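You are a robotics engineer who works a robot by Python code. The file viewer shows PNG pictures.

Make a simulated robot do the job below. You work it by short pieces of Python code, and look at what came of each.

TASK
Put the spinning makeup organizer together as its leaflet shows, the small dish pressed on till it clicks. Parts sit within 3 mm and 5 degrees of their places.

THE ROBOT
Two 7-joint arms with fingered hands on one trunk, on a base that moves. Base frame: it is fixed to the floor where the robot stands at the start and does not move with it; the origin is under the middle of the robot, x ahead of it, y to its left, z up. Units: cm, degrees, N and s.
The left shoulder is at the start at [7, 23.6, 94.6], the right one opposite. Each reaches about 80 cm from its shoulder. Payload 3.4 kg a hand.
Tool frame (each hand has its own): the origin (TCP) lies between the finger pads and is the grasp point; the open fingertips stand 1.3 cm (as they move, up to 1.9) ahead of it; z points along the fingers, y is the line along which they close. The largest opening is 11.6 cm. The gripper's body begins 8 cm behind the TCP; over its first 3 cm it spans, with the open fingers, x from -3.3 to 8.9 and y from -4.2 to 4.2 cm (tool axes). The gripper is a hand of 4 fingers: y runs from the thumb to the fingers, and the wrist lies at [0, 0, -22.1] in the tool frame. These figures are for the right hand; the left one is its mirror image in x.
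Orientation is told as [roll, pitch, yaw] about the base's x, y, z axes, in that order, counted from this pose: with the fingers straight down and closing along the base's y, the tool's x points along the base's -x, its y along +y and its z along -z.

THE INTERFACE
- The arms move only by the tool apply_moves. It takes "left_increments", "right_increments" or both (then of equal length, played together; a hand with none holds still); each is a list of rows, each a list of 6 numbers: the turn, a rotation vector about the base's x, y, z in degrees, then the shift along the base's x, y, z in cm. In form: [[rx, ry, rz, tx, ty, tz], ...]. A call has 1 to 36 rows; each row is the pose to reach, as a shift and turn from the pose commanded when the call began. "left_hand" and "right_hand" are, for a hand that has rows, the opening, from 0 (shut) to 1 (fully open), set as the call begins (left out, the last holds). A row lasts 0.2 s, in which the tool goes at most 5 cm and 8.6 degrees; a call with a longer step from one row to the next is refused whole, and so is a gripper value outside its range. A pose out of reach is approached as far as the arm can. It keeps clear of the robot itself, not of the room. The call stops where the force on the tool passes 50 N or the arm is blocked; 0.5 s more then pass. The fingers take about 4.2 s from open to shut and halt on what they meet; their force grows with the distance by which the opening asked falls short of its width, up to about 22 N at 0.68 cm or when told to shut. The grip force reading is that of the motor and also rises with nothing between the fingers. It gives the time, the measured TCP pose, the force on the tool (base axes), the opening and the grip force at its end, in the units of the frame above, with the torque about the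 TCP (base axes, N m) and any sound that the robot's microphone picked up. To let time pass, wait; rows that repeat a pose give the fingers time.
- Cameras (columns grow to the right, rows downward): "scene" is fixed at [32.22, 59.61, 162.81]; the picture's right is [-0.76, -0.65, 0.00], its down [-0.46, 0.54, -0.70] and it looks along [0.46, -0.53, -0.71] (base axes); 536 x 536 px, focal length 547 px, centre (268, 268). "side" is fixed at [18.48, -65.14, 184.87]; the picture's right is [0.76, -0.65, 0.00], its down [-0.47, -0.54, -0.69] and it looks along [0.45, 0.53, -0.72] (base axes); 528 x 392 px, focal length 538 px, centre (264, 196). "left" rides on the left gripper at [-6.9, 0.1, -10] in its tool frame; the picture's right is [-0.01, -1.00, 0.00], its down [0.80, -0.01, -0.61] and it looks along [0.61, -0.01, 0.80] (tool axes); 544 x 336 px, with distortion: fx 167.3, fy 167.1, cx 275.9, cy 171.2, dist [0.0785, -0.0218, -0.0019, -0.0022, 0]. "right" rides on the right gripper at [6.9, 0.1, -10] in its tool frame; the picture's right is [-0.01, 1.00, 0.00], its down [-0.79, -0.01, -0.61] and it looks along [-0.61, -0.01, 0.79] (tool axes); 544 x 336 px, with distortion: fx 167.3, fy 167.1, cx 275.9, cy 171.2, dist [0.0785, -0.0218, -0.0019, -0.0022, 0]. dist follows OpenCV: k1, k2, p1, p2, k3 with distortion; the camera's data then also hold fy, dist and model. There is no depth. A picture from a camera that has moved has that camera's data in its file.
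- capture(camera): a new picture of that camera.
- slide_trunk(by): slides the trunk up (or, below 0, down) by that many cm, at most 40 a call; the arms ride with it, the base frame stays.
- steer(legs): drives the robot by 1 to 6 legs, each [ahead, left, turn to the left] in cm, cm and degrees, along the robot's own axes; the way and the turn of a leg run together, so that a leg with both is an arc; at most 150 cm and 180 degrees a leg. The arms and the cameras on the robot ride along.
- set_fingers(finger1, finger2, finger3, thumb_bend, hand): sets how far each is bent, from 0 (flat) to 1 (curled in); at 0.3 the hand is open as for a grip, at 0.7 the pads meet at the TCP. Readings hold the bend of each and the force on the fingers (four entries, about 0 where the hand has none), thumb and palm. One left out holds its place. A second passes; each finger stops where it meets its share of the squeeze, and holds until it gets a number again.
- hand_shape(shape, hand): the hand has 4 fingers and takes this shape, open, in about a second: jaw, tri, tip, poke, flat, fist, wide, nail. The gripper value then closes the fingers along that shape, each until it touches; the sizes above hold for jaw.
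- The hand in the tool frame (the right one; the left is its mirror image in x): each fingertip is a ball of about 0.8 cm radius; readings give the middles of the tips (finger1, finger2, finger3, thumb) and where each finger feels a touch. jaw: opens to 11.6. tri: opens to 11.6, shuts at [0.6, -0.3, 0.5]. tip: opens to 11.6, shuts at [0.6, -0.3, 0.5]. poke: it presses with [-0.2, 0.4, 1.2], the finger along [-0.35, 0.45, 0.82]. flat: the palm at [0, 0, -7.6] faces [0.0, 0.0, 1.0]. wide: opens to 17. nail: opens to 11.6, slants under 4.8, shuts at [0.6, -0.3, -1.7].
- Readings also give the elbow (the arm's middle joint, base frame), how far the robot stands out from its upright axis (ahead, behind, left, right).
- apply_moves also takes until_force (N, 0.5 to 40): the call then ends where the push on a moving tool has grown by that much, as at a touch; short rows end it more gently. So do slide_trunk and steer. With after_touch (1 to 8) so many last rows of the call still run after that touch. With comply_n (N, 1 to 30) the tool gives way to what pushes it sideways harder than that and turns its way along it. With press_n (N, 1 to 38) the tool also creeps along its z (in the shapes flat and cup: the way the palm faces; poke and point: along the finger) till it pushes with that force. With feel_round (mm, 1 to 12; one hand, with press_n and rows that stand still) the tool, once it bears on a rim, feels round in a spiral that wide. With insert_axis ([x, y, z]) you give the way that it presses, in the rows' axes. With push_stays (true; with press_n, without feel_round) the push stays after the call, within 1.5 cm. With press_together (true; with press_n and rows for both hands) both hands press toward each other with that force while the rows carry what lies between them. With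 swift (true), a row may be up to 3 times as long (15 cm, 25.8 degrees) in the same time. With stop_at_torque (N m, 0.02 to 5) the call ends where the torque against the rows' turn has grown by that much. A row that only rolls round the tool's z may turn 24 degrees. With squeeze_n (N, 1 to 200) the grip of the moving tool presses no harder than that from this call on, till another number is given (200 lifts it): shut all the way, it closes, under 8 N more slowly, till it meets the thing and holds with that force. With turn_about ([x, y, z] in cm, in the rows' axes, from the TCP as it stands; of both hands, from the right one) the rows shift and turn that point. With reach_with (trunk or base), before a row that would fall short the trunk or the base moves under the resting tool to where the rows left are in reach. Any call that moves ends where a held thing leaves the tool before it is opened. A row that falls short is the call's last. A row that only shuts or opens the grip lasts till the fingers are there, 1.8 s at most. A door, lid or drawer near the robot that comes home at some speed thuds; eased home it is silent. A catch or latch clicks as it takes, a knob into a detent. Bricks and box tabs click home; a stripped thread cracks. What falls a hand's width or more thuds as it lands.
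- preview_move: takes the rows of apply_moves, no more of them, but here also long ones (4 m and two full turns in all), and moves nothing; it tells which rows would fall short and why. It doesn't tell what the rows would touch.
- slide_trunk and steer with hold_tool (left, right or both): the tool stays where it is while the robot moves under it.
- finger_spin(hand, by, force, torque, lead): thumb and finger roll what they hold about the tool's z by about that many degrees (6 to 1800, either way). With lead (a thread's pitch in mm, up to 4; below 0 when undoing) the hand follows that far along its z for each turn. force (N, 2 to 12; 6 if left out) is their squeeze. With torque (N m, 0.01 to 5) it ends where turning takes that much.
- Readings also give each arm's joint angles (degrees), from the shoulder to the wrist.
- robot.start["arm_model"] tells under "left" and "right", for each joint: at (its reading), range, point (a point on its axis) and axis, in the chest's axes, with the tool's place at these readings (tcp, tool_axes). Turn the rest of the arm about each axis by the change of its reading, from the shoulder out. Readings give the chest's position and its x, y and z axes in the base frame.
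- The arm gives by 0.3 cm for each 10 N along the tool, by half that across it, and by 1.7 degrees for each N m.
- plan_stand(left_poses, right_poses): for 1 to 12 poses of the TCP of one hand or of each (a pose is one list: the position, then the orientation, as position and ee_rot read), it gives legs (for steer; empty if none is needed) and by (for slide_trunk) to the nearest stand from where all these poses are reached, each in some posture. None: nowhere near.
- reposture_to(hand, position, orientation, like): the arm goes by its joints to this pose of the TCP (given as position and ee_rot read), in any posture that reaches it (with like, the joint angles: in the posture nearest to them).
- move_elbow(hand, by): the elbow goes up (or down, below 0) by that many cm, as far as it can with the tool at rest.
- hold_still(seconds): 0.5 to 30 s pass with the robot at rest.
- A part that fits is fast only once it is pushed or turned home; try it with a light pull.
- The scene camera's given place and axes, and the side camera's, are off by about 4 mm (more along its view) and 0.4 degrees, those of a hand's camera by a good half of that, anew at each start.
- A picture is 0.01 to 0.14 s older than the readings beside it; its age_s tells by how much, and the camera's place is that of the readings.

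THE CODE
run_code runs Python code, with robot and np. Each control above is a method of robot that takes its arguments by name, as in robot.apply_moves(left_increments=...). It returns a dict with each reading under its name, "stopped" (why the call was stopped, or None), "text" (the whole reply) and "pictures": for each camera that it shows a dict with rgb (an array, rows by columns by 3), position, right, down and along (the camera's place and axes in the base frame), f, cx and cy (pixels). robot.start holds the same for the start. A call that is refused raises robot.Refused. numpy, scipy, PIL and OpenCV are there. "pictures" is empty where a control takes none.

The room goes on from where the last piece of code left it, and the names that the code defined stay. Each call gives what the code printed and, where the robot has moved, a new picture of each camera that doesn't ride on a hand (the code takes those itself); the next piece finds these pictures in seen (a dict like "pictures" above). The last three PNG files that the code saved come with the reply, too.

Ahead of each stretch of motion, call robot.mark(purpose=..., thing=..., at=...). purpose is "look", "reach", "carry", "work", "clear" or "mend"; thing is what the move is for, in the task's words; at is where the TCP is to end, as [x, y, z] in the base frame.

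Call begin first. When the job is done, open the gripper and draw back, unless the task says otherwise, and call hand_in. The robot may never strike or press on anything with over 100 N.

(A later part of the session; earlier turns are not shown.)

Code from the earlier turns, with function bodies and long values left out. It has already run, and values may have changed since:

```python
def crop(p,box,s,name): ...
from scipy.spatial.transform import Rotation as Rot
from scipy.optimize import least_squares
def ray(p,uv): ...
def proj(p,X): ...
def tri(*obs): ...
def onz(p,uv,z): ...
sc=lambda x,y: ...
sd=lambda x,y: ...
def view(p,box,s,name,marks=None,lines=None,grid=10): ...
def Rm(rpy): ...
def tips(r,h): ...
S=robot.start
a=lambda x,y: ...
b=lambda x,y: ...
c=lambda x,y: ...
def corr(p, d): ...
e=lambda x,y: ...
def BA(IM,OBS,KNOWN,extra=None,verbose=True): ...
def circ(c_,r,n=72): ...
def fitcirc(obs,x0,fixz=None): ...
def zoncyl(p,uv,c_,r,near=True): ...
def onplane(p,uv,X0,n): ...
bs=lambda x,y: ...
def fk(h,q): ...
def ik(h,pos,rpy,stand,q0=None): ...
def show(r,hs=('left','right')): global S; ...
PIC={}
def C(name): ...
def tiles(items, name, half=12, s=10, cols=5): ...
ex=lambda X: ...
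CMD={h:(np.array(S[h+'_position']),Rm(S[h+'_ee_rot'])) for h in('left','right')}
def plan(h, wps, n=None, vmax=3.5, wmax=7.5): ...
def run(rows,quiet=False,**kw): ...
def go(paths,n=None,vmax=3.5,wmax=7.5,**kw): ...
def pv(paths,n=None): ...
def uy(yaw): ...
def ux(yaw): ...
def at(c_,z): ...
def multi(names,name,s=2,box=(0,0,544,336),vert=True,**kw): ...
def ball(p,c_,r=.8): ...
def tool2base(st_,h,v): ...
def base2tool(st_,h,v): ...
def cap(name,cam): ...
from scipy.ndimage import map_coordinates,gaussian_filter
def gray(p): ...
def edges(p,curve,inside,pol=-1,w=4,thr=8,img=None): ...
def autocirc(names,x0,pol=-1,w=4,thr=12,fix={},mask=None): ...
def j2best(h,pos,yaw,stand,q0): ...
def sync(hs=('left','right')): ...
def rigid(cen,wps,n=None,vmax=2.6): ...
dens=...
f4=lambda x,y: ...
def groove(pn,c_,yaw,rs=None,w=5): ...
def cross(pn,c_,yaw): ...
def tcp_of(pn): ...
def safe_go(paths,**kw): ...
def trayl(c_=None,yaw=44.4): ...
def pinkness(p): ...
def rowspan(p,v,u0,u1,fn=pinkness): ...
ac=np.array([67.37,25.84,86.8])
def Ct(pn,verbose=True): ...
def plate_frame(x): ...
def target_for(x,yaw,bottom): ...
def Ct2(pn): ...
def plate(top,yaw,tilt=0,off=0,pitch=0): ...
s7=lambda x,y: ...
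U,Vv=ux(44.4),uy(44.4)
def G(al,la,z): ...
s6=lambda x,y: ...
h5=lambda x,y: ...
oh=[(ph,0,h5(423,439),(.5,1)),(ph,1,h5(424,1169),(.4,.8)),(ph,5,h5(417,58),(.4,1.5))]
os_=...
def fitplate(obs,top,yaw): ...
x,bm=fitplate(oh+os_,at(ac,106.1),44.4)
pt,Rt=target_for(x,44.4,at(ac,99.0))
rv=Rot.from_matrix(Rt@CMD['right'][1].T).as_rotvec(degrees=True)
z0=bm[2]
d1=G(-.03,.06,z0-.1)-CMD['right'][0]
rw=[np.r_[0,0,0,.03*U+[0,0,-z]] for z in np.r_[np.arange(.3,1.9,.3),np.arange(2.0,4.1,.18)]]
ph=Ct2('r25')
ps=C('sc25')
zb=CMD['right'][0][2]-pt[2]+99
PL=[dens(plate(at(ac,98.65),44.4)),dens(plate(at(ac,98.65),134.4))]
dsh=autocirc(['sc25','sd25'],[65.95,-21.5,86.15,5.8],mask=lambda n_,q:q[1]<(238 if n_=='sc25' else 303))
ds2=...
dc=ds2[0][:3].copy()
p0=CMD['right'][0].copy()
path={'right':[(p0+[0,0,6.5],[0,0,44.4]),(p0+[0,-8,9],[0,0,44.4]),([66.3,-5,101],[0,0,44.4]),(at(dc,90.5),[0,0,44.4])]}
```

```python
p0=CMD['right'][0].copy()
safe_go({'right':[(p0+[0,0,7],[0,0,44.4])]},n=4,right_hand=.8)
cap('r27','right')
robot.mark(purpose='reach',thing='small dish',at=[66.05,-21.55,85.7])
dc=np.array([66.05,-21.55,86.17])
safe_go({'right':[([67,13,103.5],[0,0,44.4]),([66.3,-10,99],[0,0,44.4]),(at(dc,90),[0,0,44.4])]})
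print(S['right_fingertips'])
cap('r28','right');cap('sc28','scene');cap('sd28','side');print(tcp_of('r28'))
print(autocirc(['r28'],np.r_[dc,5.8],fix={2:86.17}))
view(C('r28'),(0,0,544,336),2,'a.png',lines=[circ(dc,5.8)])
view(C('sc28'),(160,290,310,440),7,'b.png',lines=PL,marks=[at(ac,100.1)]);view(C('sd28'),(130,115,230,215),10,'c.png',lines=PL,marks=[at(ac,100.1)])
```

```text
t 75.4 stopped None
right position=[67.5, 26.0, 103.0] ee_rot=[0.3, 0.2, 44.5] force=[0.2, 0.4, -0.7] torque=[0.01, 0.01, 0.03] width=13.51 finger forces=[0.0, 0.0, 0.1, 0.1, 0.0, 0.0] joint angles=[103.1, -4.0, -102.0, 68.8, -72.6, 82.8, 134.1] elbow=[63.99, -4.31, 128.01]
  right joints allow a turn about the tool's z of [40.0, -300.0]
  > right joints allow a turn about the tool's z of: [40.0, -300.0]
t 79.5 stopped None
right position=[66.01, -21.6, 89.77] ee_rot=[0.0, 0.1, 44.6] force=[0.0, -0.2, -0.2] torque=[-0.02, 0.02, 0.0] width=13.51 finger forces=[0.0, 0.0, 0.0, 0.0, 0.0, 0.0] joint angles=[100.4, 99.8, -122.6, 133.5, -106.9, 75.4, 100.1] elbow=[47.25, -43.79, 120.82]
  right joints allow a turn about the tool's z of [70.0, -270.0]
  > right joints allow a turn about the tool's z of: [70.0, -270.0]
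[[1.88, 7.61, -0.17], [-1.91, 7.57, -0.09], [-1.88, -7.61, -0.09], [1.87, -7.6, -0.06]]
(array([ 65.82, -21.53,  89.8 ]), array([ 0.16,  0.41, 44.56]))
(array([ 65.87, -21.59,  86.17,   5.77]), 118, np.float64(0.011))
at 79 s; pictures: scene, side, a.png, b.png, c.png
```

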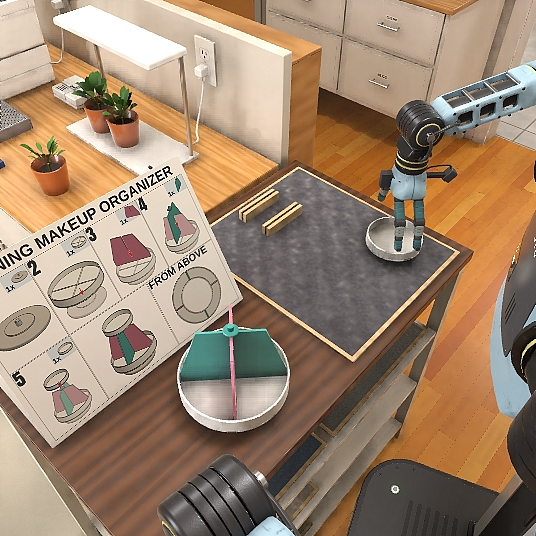

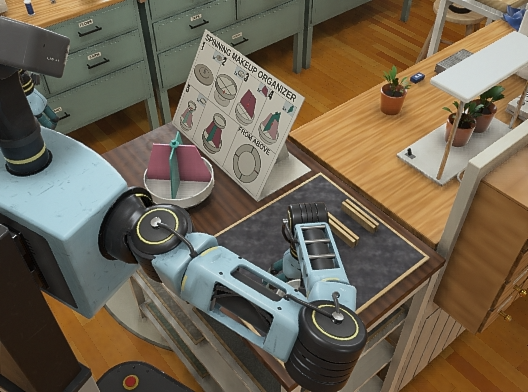

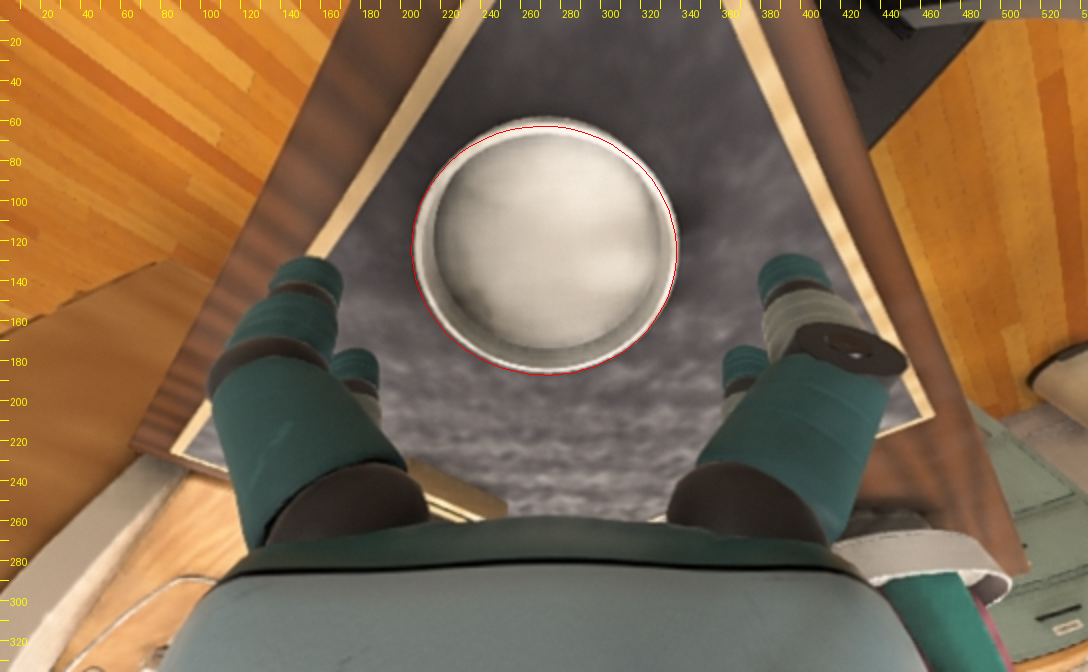

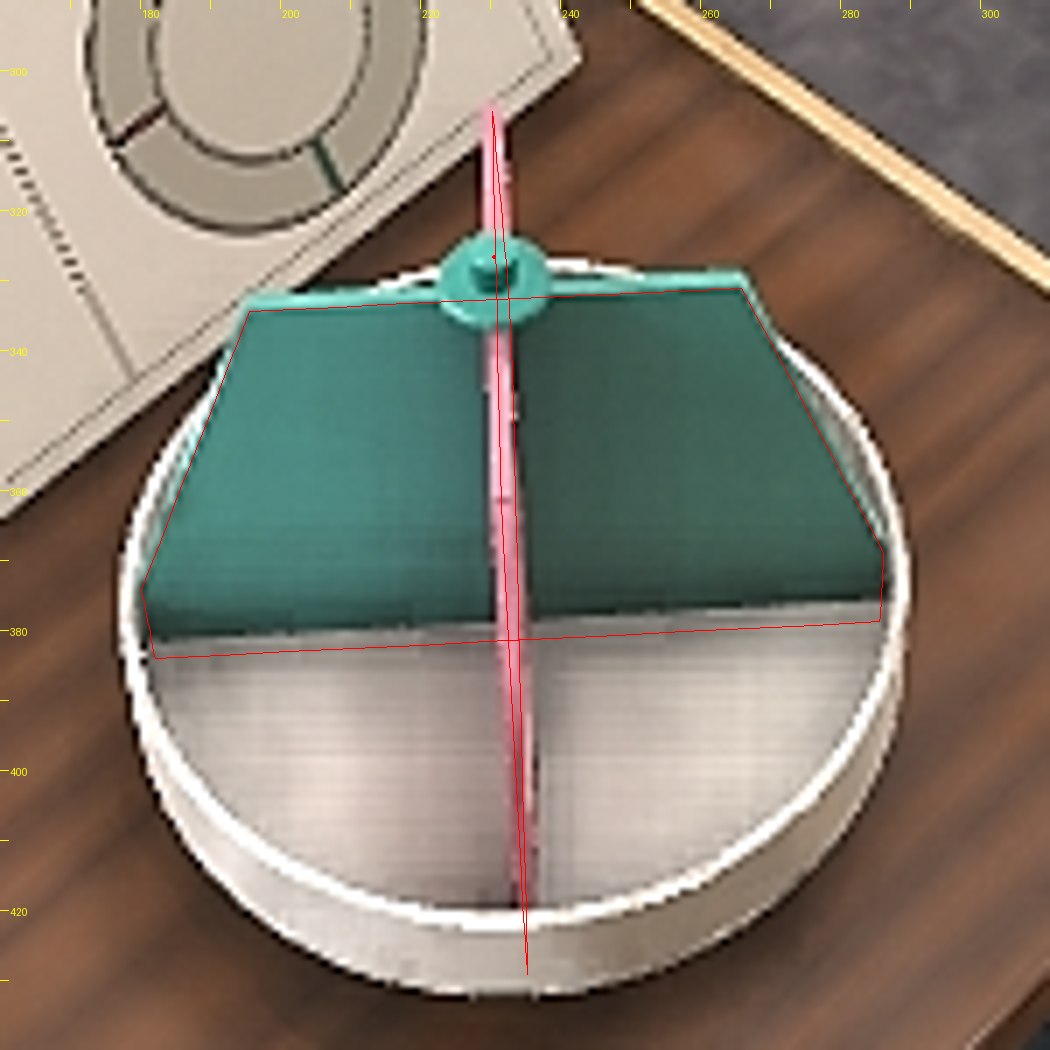

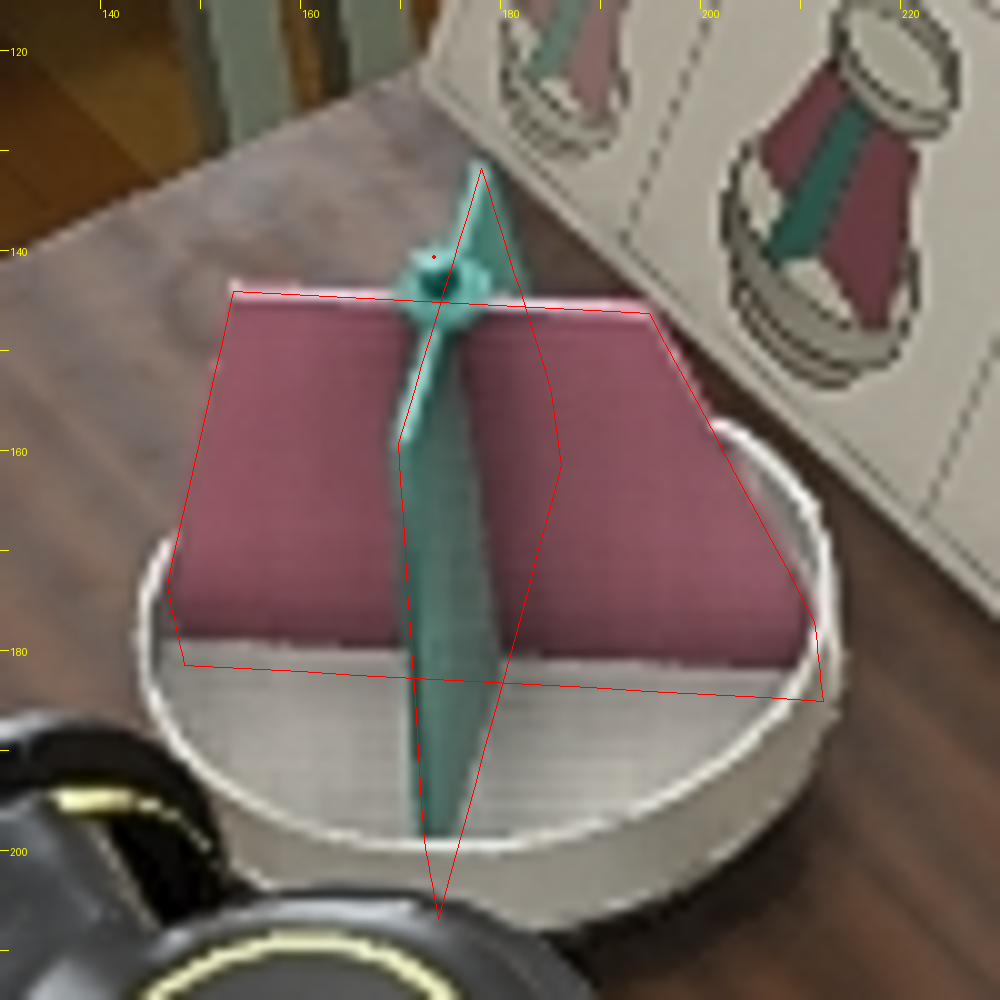

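```python
col=tri((C('sc28'),(160+495/7,290+277/7)),(C('sd28'),(130+44.3,115+28.7)));pg=tri((C('sc28'),(160+493/7,290+250/7)),(C('sd28'),(130+44.0,115+25.7)));print(col,pg)
safe_go({'right':[([66.05,-21.58,85.85],[0,0,44.4])]},n=4)
run({'right':[[0]*6]*6},right_hand=0)
print(S['right_fingertips'],S['right_finger_force'])
cap('r29','right');cap('sc29','scene');print(tcp_of('r29'))
d29=autocirc(['r29'],np.r_[dc,5.8],fix={3:5.78});print(d29)
view(C('r29'),(130,30,430,270),3.5,'a.png',lines=[circ(d29[0][:3],5.78)])
view(C('sc29'),(355,190,445,280),10,'b.png',lines=[circ(dc,5.8)])
ph=Ct2('r27');view(ph,(180,0,370,250),5,'c.png',lines=PL+[circ(col[0],1.23)],marks=[pg[0]])
```

```text
(array([67.46, 25.73, 99.2 ]), [0.04, 0.04]) (array([ 67.49,  25.73, 100.11]), [0.01, 0.01])
t 81.6 stopped None
right position=[66.05, -21.61, 85.71] ee_rot=[0.0, 0.2, 44.6] force=[0.2, -1.0, -0.2] torque=[-0.03, -0.01, -0.02] width=13.51 finger forces=[0.1, 0.0, 0.0, 0.1, 0.0, 0.0] joint angles=[95.7, 95.0, -126.6, 129.6, -111.2, 67.2, 102.8] elbow=[49.07, -43.33, 120.78]
  right joints allow a turn about the tool's z of [70.0, -270.0]
  > right joints allow a turn about the tool's z of: [70.0, -270.0]
t 84.1 stopped None
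right position=[66.06, -21.6, 85.75] ee_rot=[0.0, 0.1, 44.6] force=[0.3, 0.0, 1.1] torque=[0.01, 0.03, 0.02] width=10.81 finger forces=[23.7, 21.6, 21.8, 0.0, 23.1, 0.1] joint angles=[95.7, 95.0, -126.5, 129.5, -111.0, 67.2, 102.7] elbow=[48.71, -43.4, 120.79]
  left_mean force [-0.16, 0.2, 0.03]
  right_mean force [0.09, -0.25, 0.71]
  right_touch [[1.72, 5.65, -0.16], [-1.71, 5.43, -0.21], [-1.7, -5.31, -0.2], [1.8, -5.42, -0.18]]
  right joints allow a turn about the tool's z of [70.0, -270.0]
  > right joints allow a turn about the tool's z of: [70.0, -270.0]
[[1.91, 6.21, 0.47], [-1.86, 6.1, 0.63], [-1.84, -5.72, 0.59], [1.98, -5.9, 0.48]] 21.4
(array([ 65.83, -21.44,  85.84]), array([ 0.18,  0.35, 44.45]))
(array([ 65.69, -21.38,  86.17,   5.78]), 106, np.float64(0.015))
r27 shift [ 0.01 -0.28 -0.07] r 9.04277365628451
at 84 s; pictures: scene, side, a.png, b.png, c.png
```

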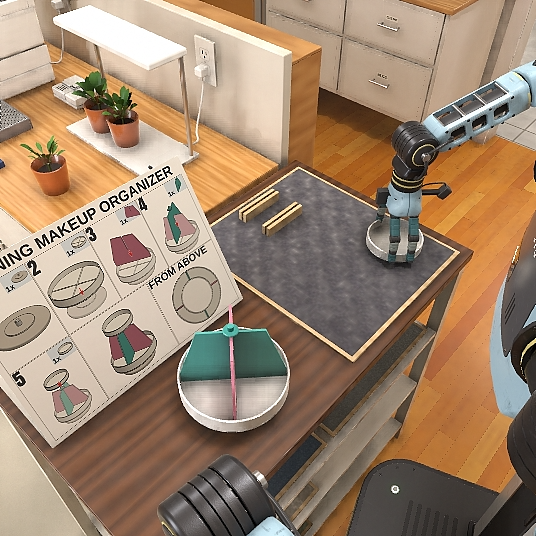

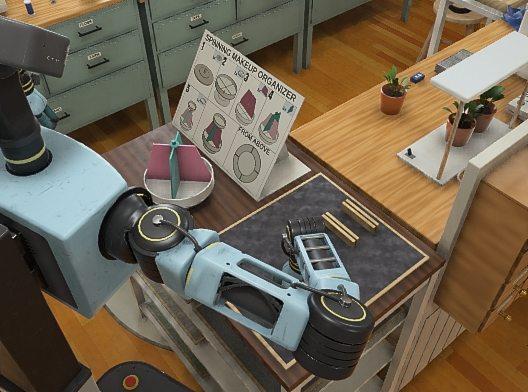

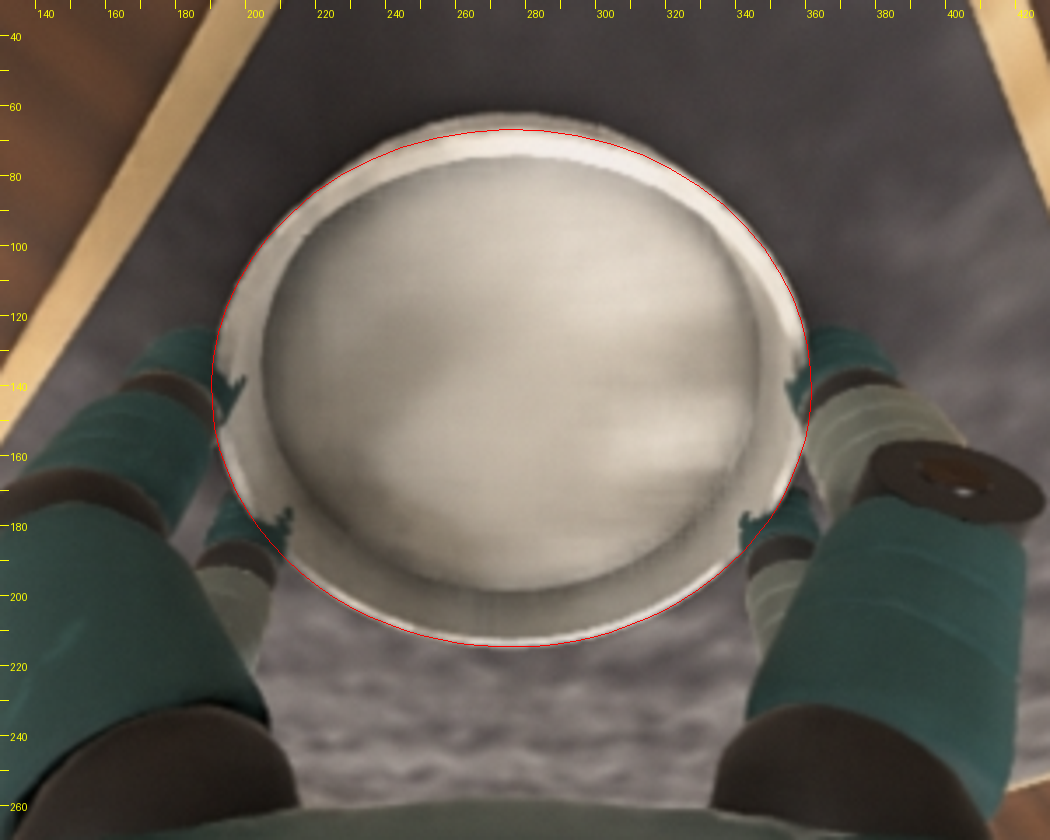

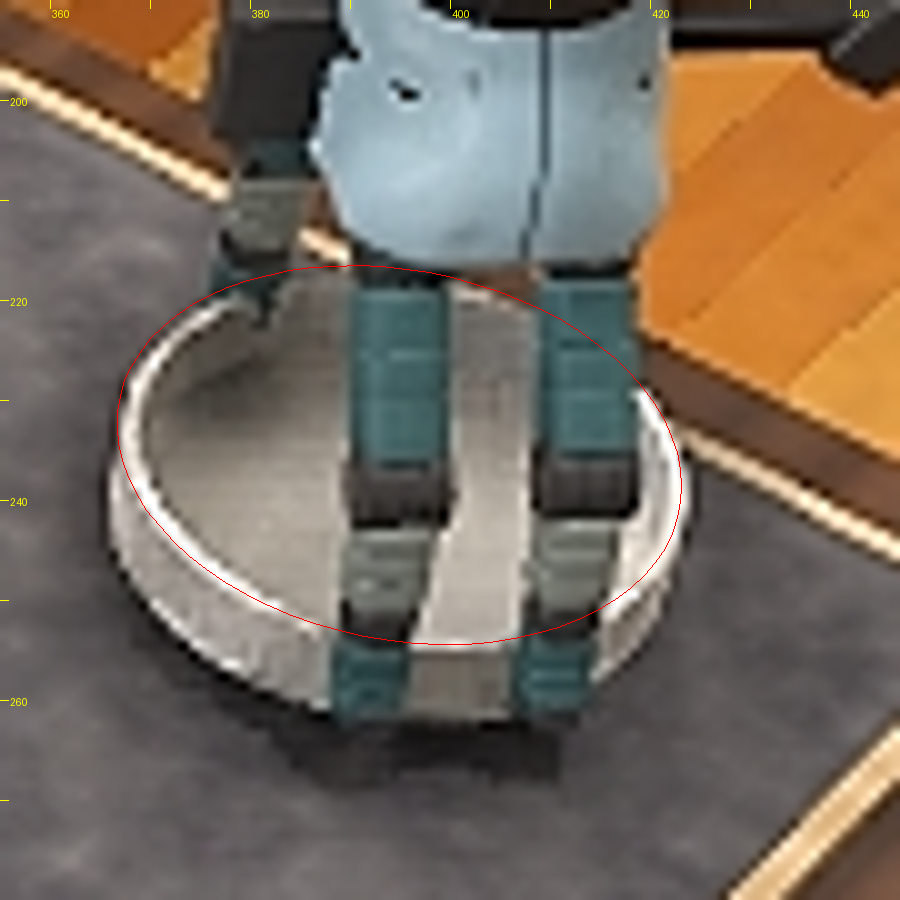

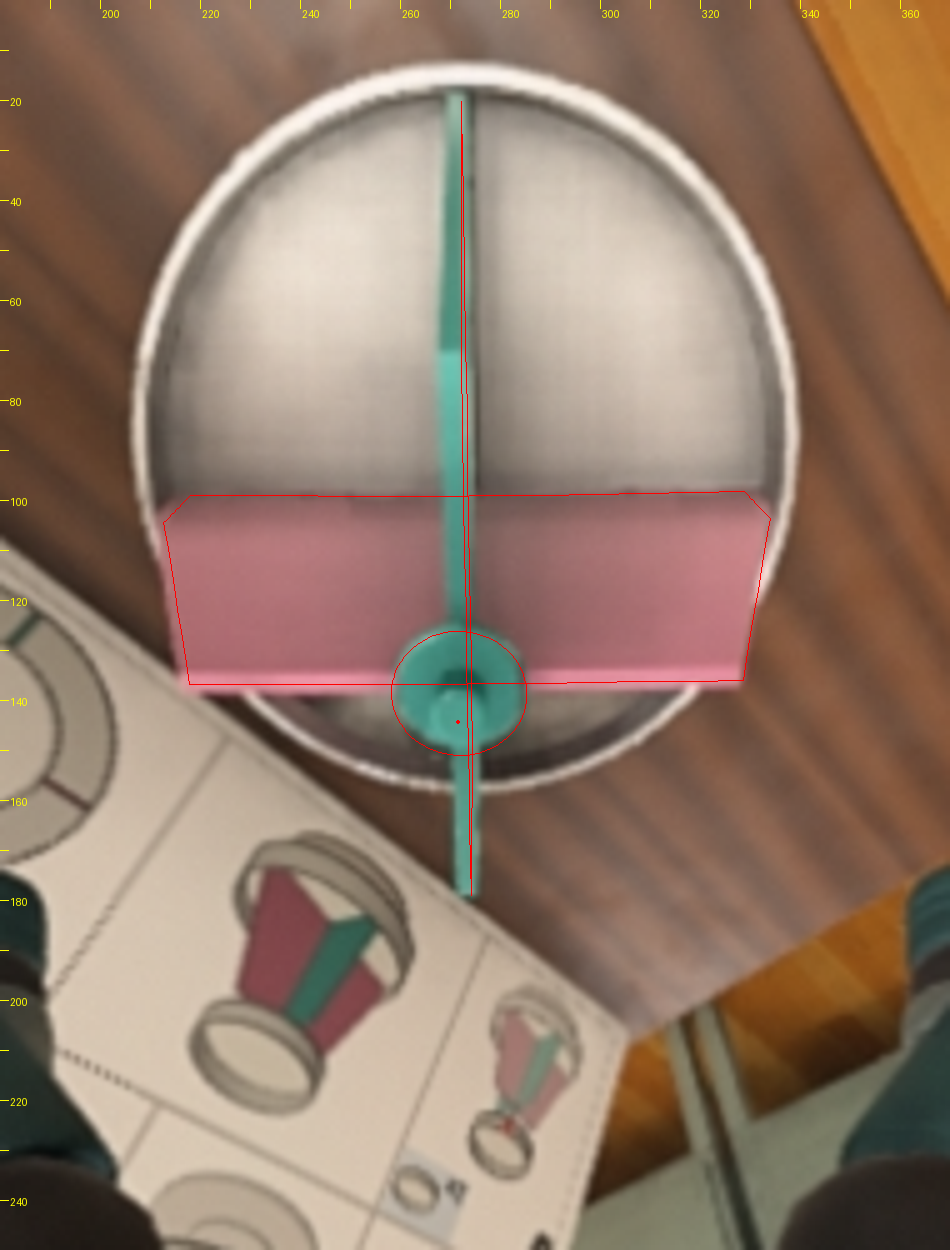

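```python
peg=np.array([67.46,25.73,100.1])
p0=CMD['right'][0].copy();tg=at(peg,103.9)-.17*Vv
robot.mark(purpose='carry',thing='small dish',at=[67.6,25.6,102.1])
safe_go({'right':[(p0+[0,1,4],[0,0,44.4]),([66.6,-3,101],[0,0,44.4]),([67.3,17,106],[0,0,44.4]),(tg,[0,0,44.4])]},vmax=3.2)
print(S['right_fingertips'])
cap('r30','right');cap('sc30','scene');cap('sd30','side');print(tcp_of('r30'))
d30=autocirc(['r30'],np.r_[at(peg,104.25),5.78],fix={3:5.78});print(d30)
DL=[circ(at(peg,104.25),5.8),circ(at(peg,104.25),5.5),circ(at(peg,102.3),5.8)]
view(C('r30'),(130,0,430,270),3.5,'a.png',lines=[circ(d30[0][:3],5.78),circ(at(ac,88.4),9)])
view(C('sc30'),(175,255,295,375),9,'b.png',lines=DL);view(C('sd30'),(130,90,220,180),10,'c.png',lines=DL)
```

```text
t 89.4 stopped None
right position=[67.61, 25.6, 103.98] ee_rot=[-0.1, 0.1, 44.6] force=[-0.3, 0.5, -0.9] torque=[0.03, -0.01, -0.02] width=10.78 finger forces=[23.6, 21.8, 22.2, 0.0, 24.4, 0.1] joint angles=[101.6, -2.6, -98.1, 69.8, -76.0, 86.1, 134.7] elbow=[64.26, -5.22, 127.36]
  right_touch [[1.78, 5.63, -0.25], [-1.72, 5.6, -0.12], [-1.64, -5.3, -0.18], [1.68, -5.38, -0.19]]
  right joints allow a turn about the tool's z of [40.0, -300.0]
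  > right joints allow a turn about the tool's z of: [40.0, -300.0]
[[1.91, 6.21, 0.47], [-1.86, 6.1, 0.63], [-1.84, -5.72, 0.59], [1.98, -5.9, 0.48]]
(array([ 67.62,  25.58, 103.8 ]), array([ 0.04,  0.45, 44.62]))
(array([ 67.49,  25.67, 104.09,   5.78]), 82, np.float64(0.026))
at 89 s; pictures: scene, side, a.png, b.png, c.png
```

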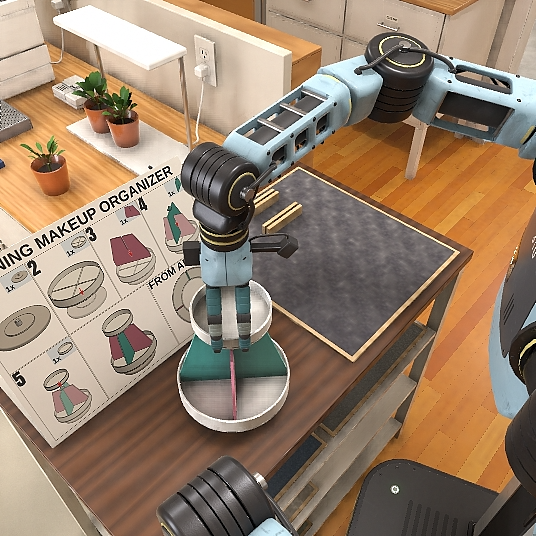

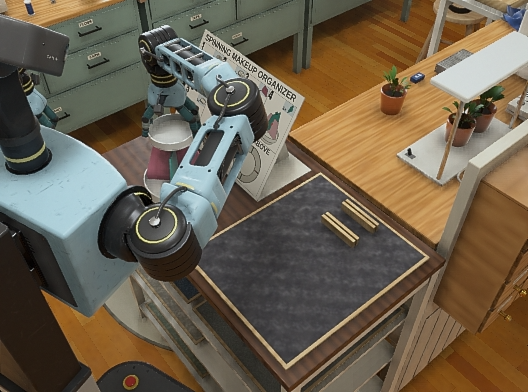

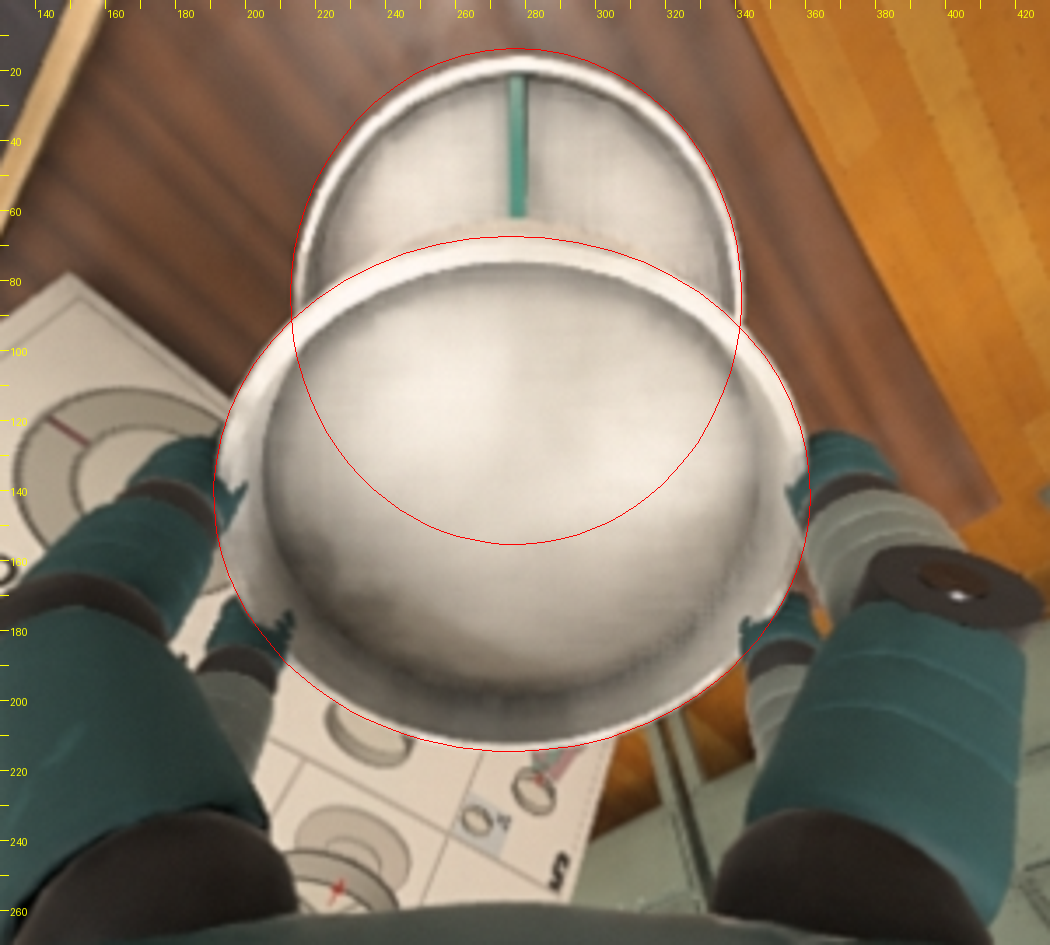

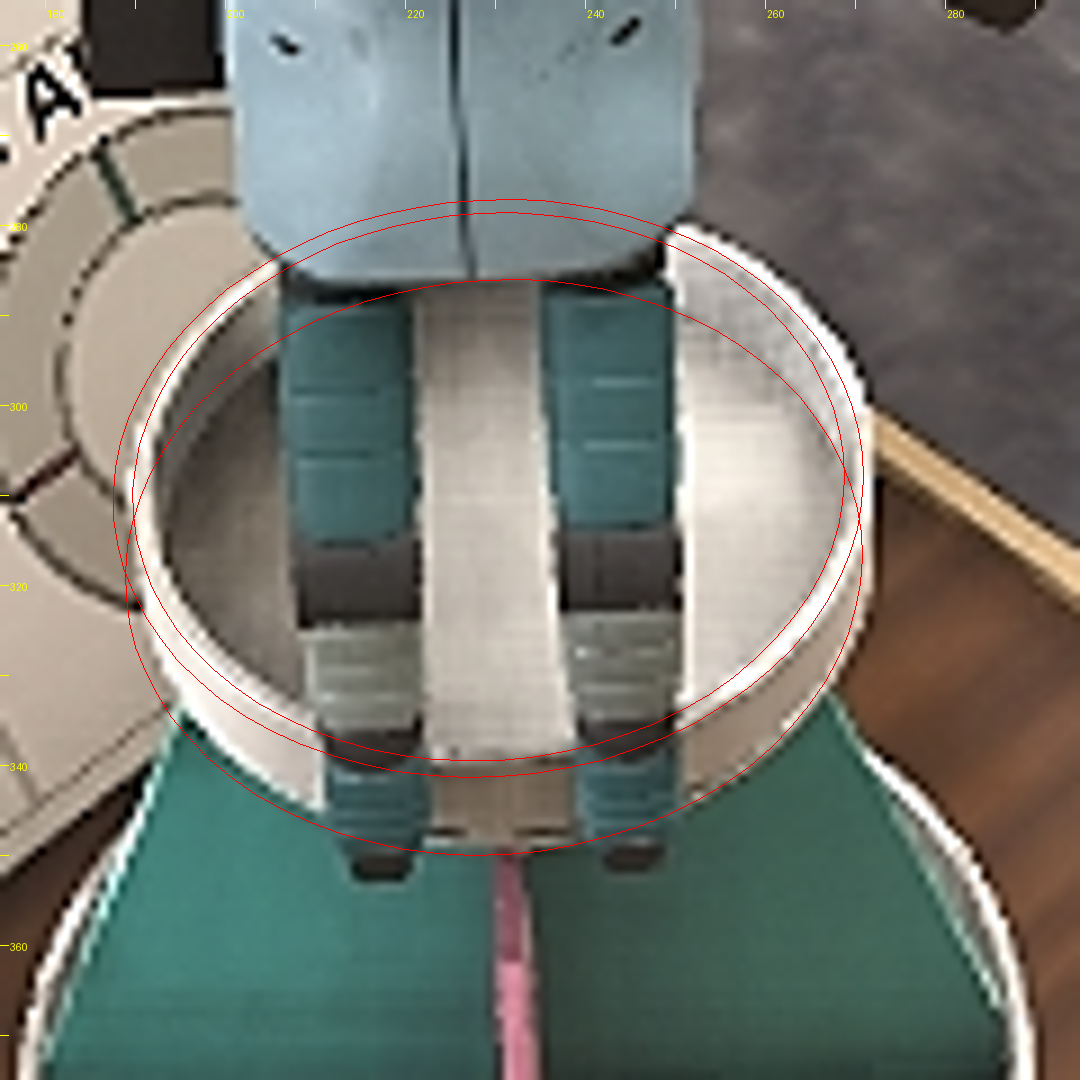

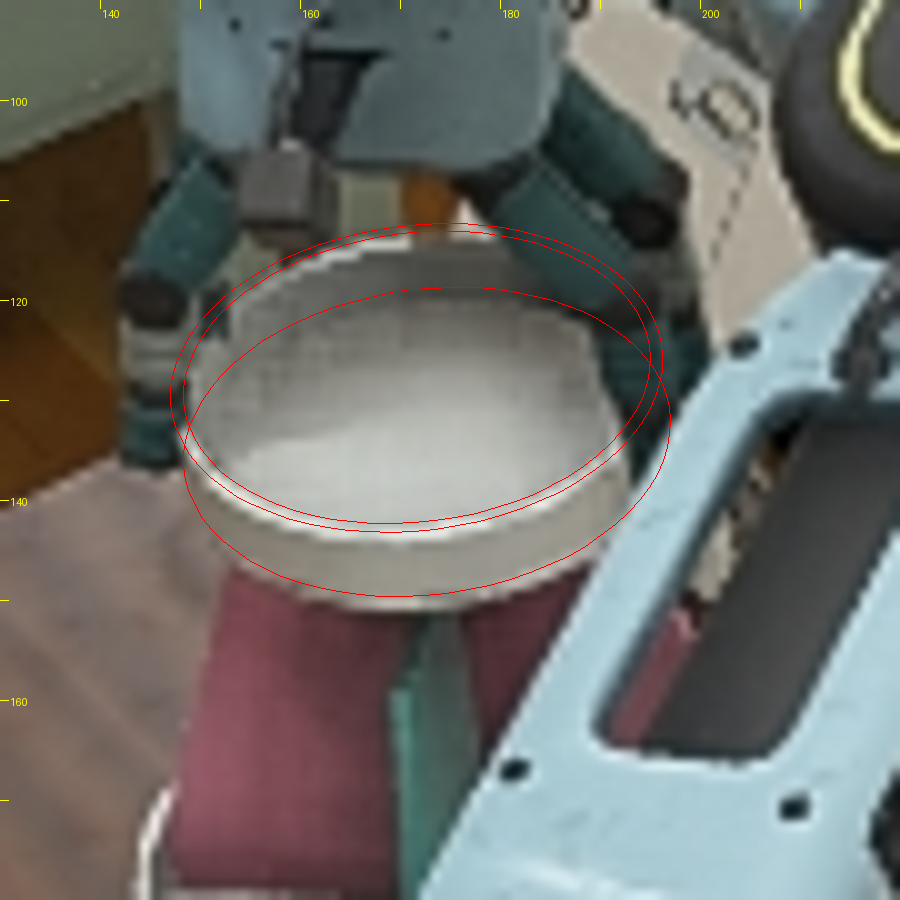

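```python
s9=lambda x,y:(175+x/9,255+y/9);s10=lambda x,y:(130+x/10,90+y/10)
fc=fitcirc([(C('sc30'),[s9(*q) for q in[(135,495),(866,480),(270,272),(685,236),(310,724),(700,715),(180,355),(810,330),(200,642),(810,625)]]),(C('sd30'),[s10(*q) for q in[(390,535),(400,243),(300,268),(220,487),(560,497),(480,525)]])],[67.4,25.7,104.2,5.65]);print(fc)
print('offset',(fc[0][:3]-peg)@U,(fc[0][:3]-peg)@Vv)
t30=autocirc(['r30'],[ac[0],ac[1],88.45,9.0],fix={2:88.45},mask=lambda n_,q:q[1]<86);print(t30)
q=d30[0][:3]+(ac-t30[0][:3]);print('hand offset',(q-peg)@U,(q-peg)@Vv)
```

```text
(array([ 67.42,  25.48, 104.16,   5.63]), np.float64(0.061371464081902354))
offset -0.206119607551158 -0.14964229284273842
(array([67.44, 26.07, 88.45,  9.01]), 50, np.float64(0.009))
hand offset -0.22282027687504724 -0.18238689519834816
at 89 s; pictures: none, as the robot has not moved
```

```python
d=.2*U+.16*Vv
rw=[np.r_[0,0,0,d+[0,0,-z]] for z in np.arange(.1,2.3,.16)]
run({'right':rw},until_force=6);sync(['right'])
cap('r31','right');cap('sc31','scene');cap('sd31','side');print(tcp_of('r31'))
def dishcheck(k):
    z=S['right_position'][2]+.25
    dd=autocirc(['r'+k],np.r_[at(peg,z),5.78],fix={3:5.78});tt=autocirc(['r'+k],[ac[0],ac[1],88.45,9.0],fix={2:88.45},mask=lambda n_,q:q[1]<86)
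    q=dd[0][:3]+(ac-tt[0][:3]);print(dd,tt,'hand offset',(q-peg)@U,(q-peg)@Vv);z=dd[0][2]+.05
    DL=[circ(at(peg,z),5.8),circ(at(peg,z),5.5),circ(at(peg,z-1.95),5.8)]
    view(C('r'+k),(130,0,430,270),3,'a.png',lines=[circ(dd[0][:3],5.78)])
    view(C('sc'+k),(175,255,295,375),8,'b.png',lines=DL);view(C('sd'+k),(130,90,220,180),10,'c.png',lines=DL)
dishcheck('31')
```

```text
t 92.9 stopped stopped in row 14 (right hand): the force on the tool changed by as much as was asked; the commanded pose now lies on the row's line, as far along as the tool got
right position=[67.64, 25.77, 102.12] ee_rot=[0.5, 0.2, 44.5] force=[0.0, 0.3, 0.1] torque=[0.09, 0.03, 0.01] width=10.78 finger forces=[23.5, 22.3, 21.9, 0.0, 24.0, 0.0] joint angles=[99.8, -3.1, -99.2, 69.1, -77.0, 84.2, 134.5] elbow=[64.41, -4.64, 126.67]
  right_touch [[1.7, 5.56, -0.2], [-1.77, 5.65, -0.15], [-1.7, -5.34, -0.23], [1.79, -5.36, -0.23]]
  right joints allow a turn about the tool's z of [40.0, -300.0]
  heard snap
  stopped in row 14 (right hand) the force on the tool changed by as much as was asked; the commanded pose now lies on the row's line, as far along as the tool got
  > right joints allow a turn about the tool's z of: [40.0, -300.0]
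  > heard: snap
  > stopped in row 14 (right hand): the force on the tool changed by as much as was asked; the commanded pose now lies on the row's line, as far along as the tool got
sync right [ 67.67  25.84 102.07] was [ 67.64  25.77 102.12] read [67.64, 25.77, 102.12]
(array([ 67.45,  25.88, 102.07]), array([ 0.66,  0.34, 44.54]))
(array([ 67.29,  25.99, 102.39,   5.78]), 83, np.float64(0.022)) (array([67.25, 26.03, 88.45,  9.01]), 50, np.float64(0.008)) hand offset 0.011304161938627665 0.0846485615556517
at 93 s; pictures: scene, side, a.png, b.png, c.png
```

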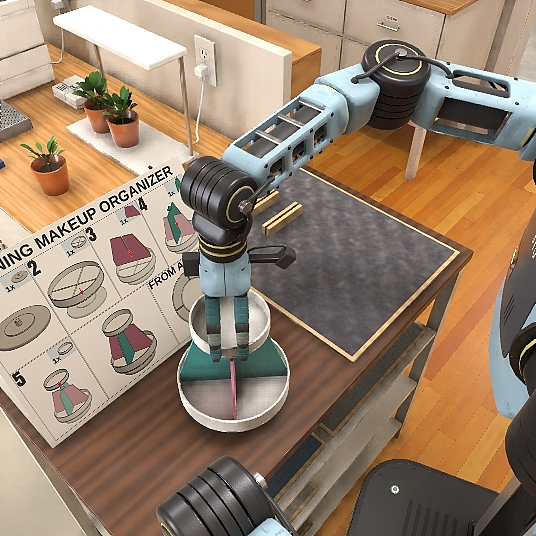

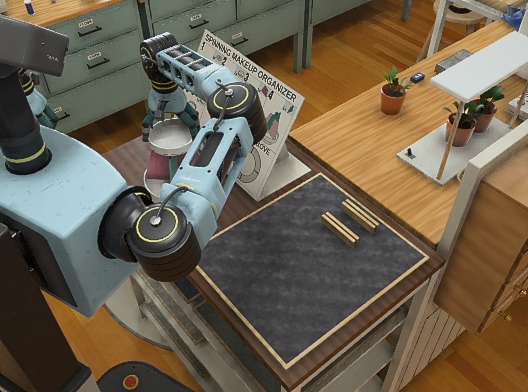

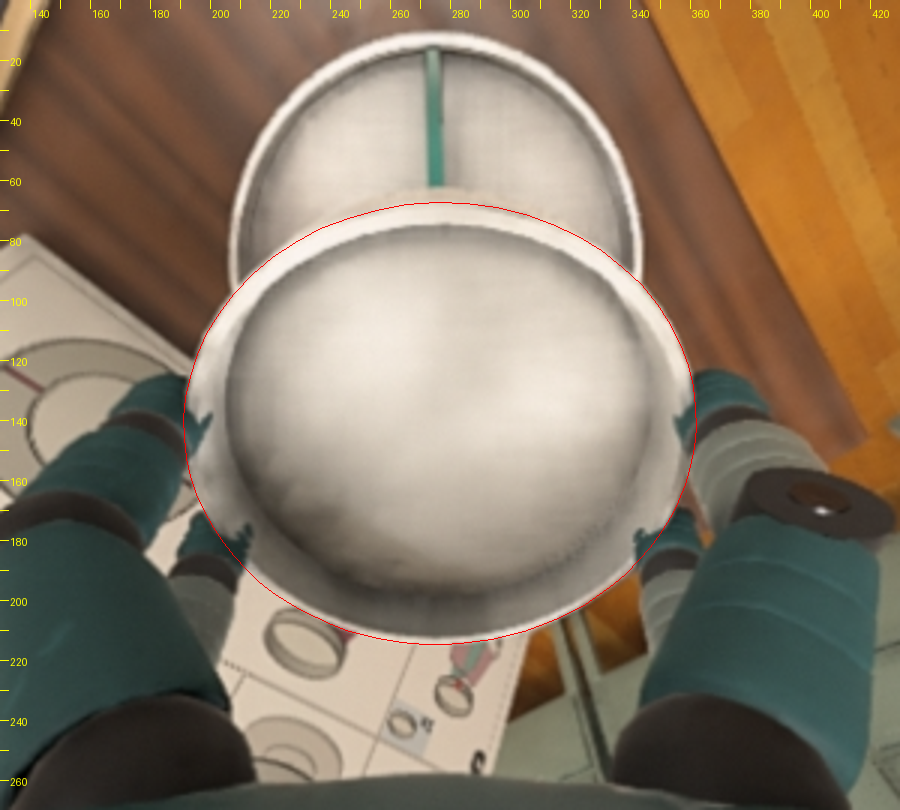

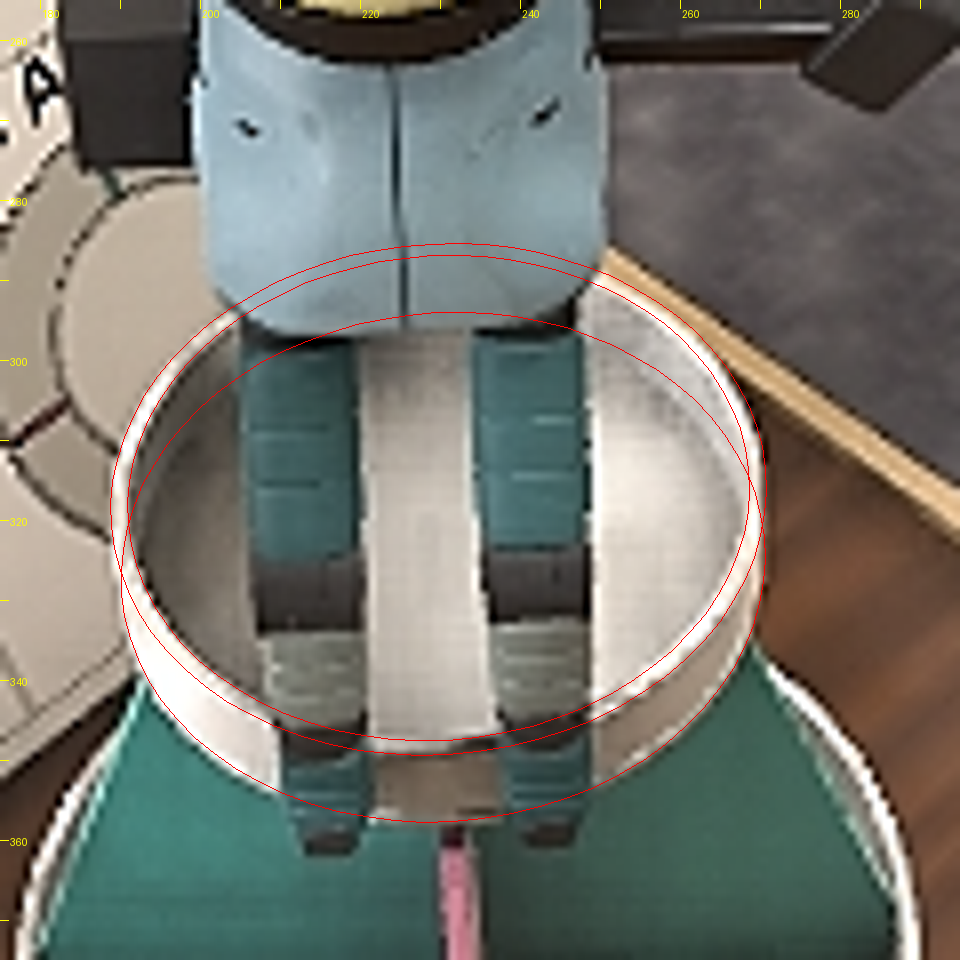

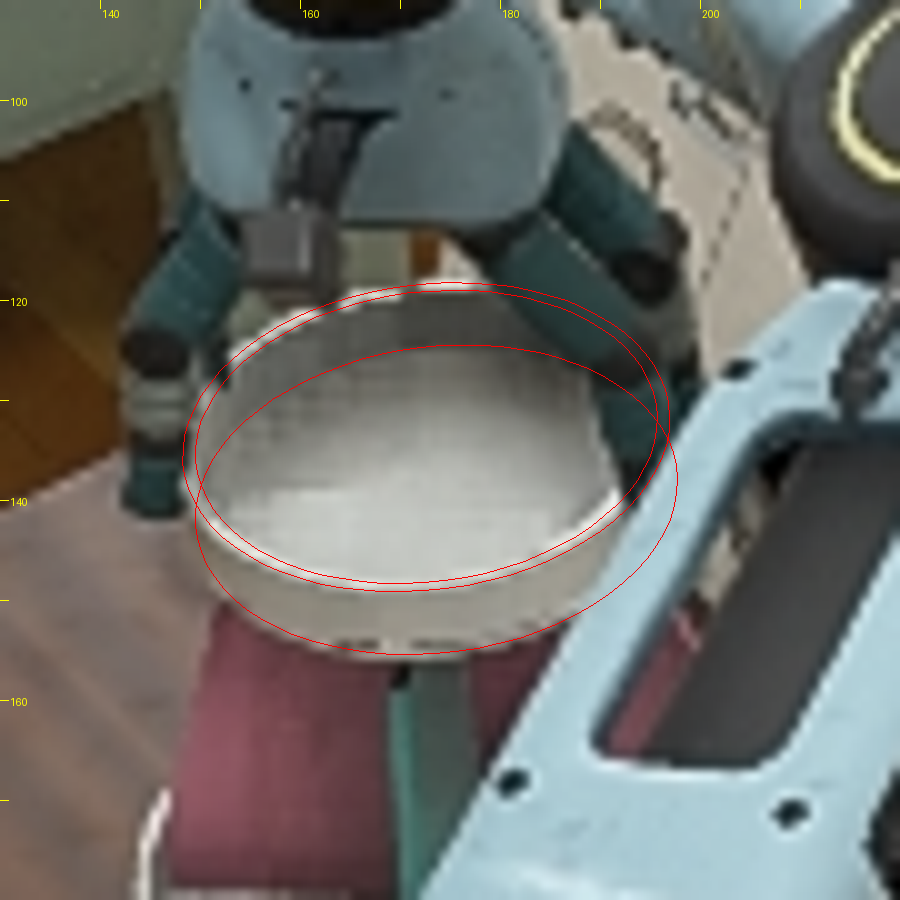

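```python
robot.mark(purpose='work',thing='small dish',at=[67.65,25.8,102.1])
run({'right':[[0,0,0,0,0,-z] for z in(.2,.4,.55)]})
cap('sc32','scene');cap('r32','right')
run({'right':[[0,0,0,0,0,z] for z in(.45,.8,.8,.8)]})
cap('sc33','scene');cap('r33','right');cap('sd33','side')
def greenish(p):
    r_=p['rgb'].astype(float);return np.clip((r_[...,1]-r_[...,0])/40,0,1)
def shift(a_,b_,box):
    A=gray(PIC[a_][1]).astype(np.float32);B=gray(PIC[b_][1]).astype(np.float32);A=gaussian_filter(A,1);B=gaussian_filter(B,1)
    yy,xx=np.mgrid[box[1]:box[3],box[0]:box[2]];best=[]
    for dy in np.arange(-3,3.01,.1):
        v=map_coordinates(B,[yy+dy,xx],order=3);best.append((np.corrcoef(v.ravel(),A[yy,xx].ravel())[0,1],dy))
    return round(float(max(best)[1]),1)
for b_ in('sc32','sc33'):
    print(b_,'dish',shift('sc31',b_,(252,288,266,300)),'green L',shift('sc31',b_,(182,358,188,370)),'green R',shift('sc31',b_,(278,354,284,366)))
multi(['sc31','sc33'],'a.png',s=7,box=(170,325,295,395))
```

```text
t 94.2 stopped None
right position=[67.62, 25.76, 102.07] ee_rot=[0.5, 0.0, 44.5] force=[1.2, 1.1, 12.7] torque=[0.03, 0.09, 0.01] width=10.77 finger forces=[23.6, 23.0, 22.3, 0.0, 23.6, 0.1] joint angles=[99.6, -3.1, -99.2, 69.2, -77.2, 84.0, 134.5] elbow=[64.14, -4.83, 126.65]
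  right_touch [[1.67, 5.59, -0.33], [-1.69, 5.58, -0.27], [-1.68, -5.33, -0.16], [1.65, -5.41, -0.31]]
  right joints allow a turn about the tool's z of [40.0, -300.0]
  > right joints allow a turn about the tool's z of: [40.0, -300.0]
t 95.6 stopped None
right position=[67.65, 25.85, 102.31] ee_rot=[0.4, 0.2, 44.5] force=[-0.2, 0.0, -1.4] torque=[0.03, -0.02, 0.01] width=10.78 finger forces=[23.2, 22.2, 22.4, 0.0, 24.2, 0.1] joint angles=[99.9, -3.1, -99.1, 69.3, -77.0, 84.3, 134.7] elbow=[64.16, -4.98, 126.77]
  left_mean force [-0.2, 0.0, -0.23]
  right_mean force [-0.26, 0.45, -1.34]
  right_touch [[1.68, 5.6, -0.17], [-1.65, 5.67, -0.22], [-1.69, -5.37, -0.23], [1.69, -5.46, -0.21]]
  right joints allow a turn about the tool's z of [40.0, -300.0]
  > right joints allow a turn about the tool's z of: [40.0, -300.0]
sc32 dish -0.2 green L -0.4 green R 0.6
sc33 dish -0.3 green L -0.4 green R -1.3
at 96 s; pictures: scene, side, a.png
```

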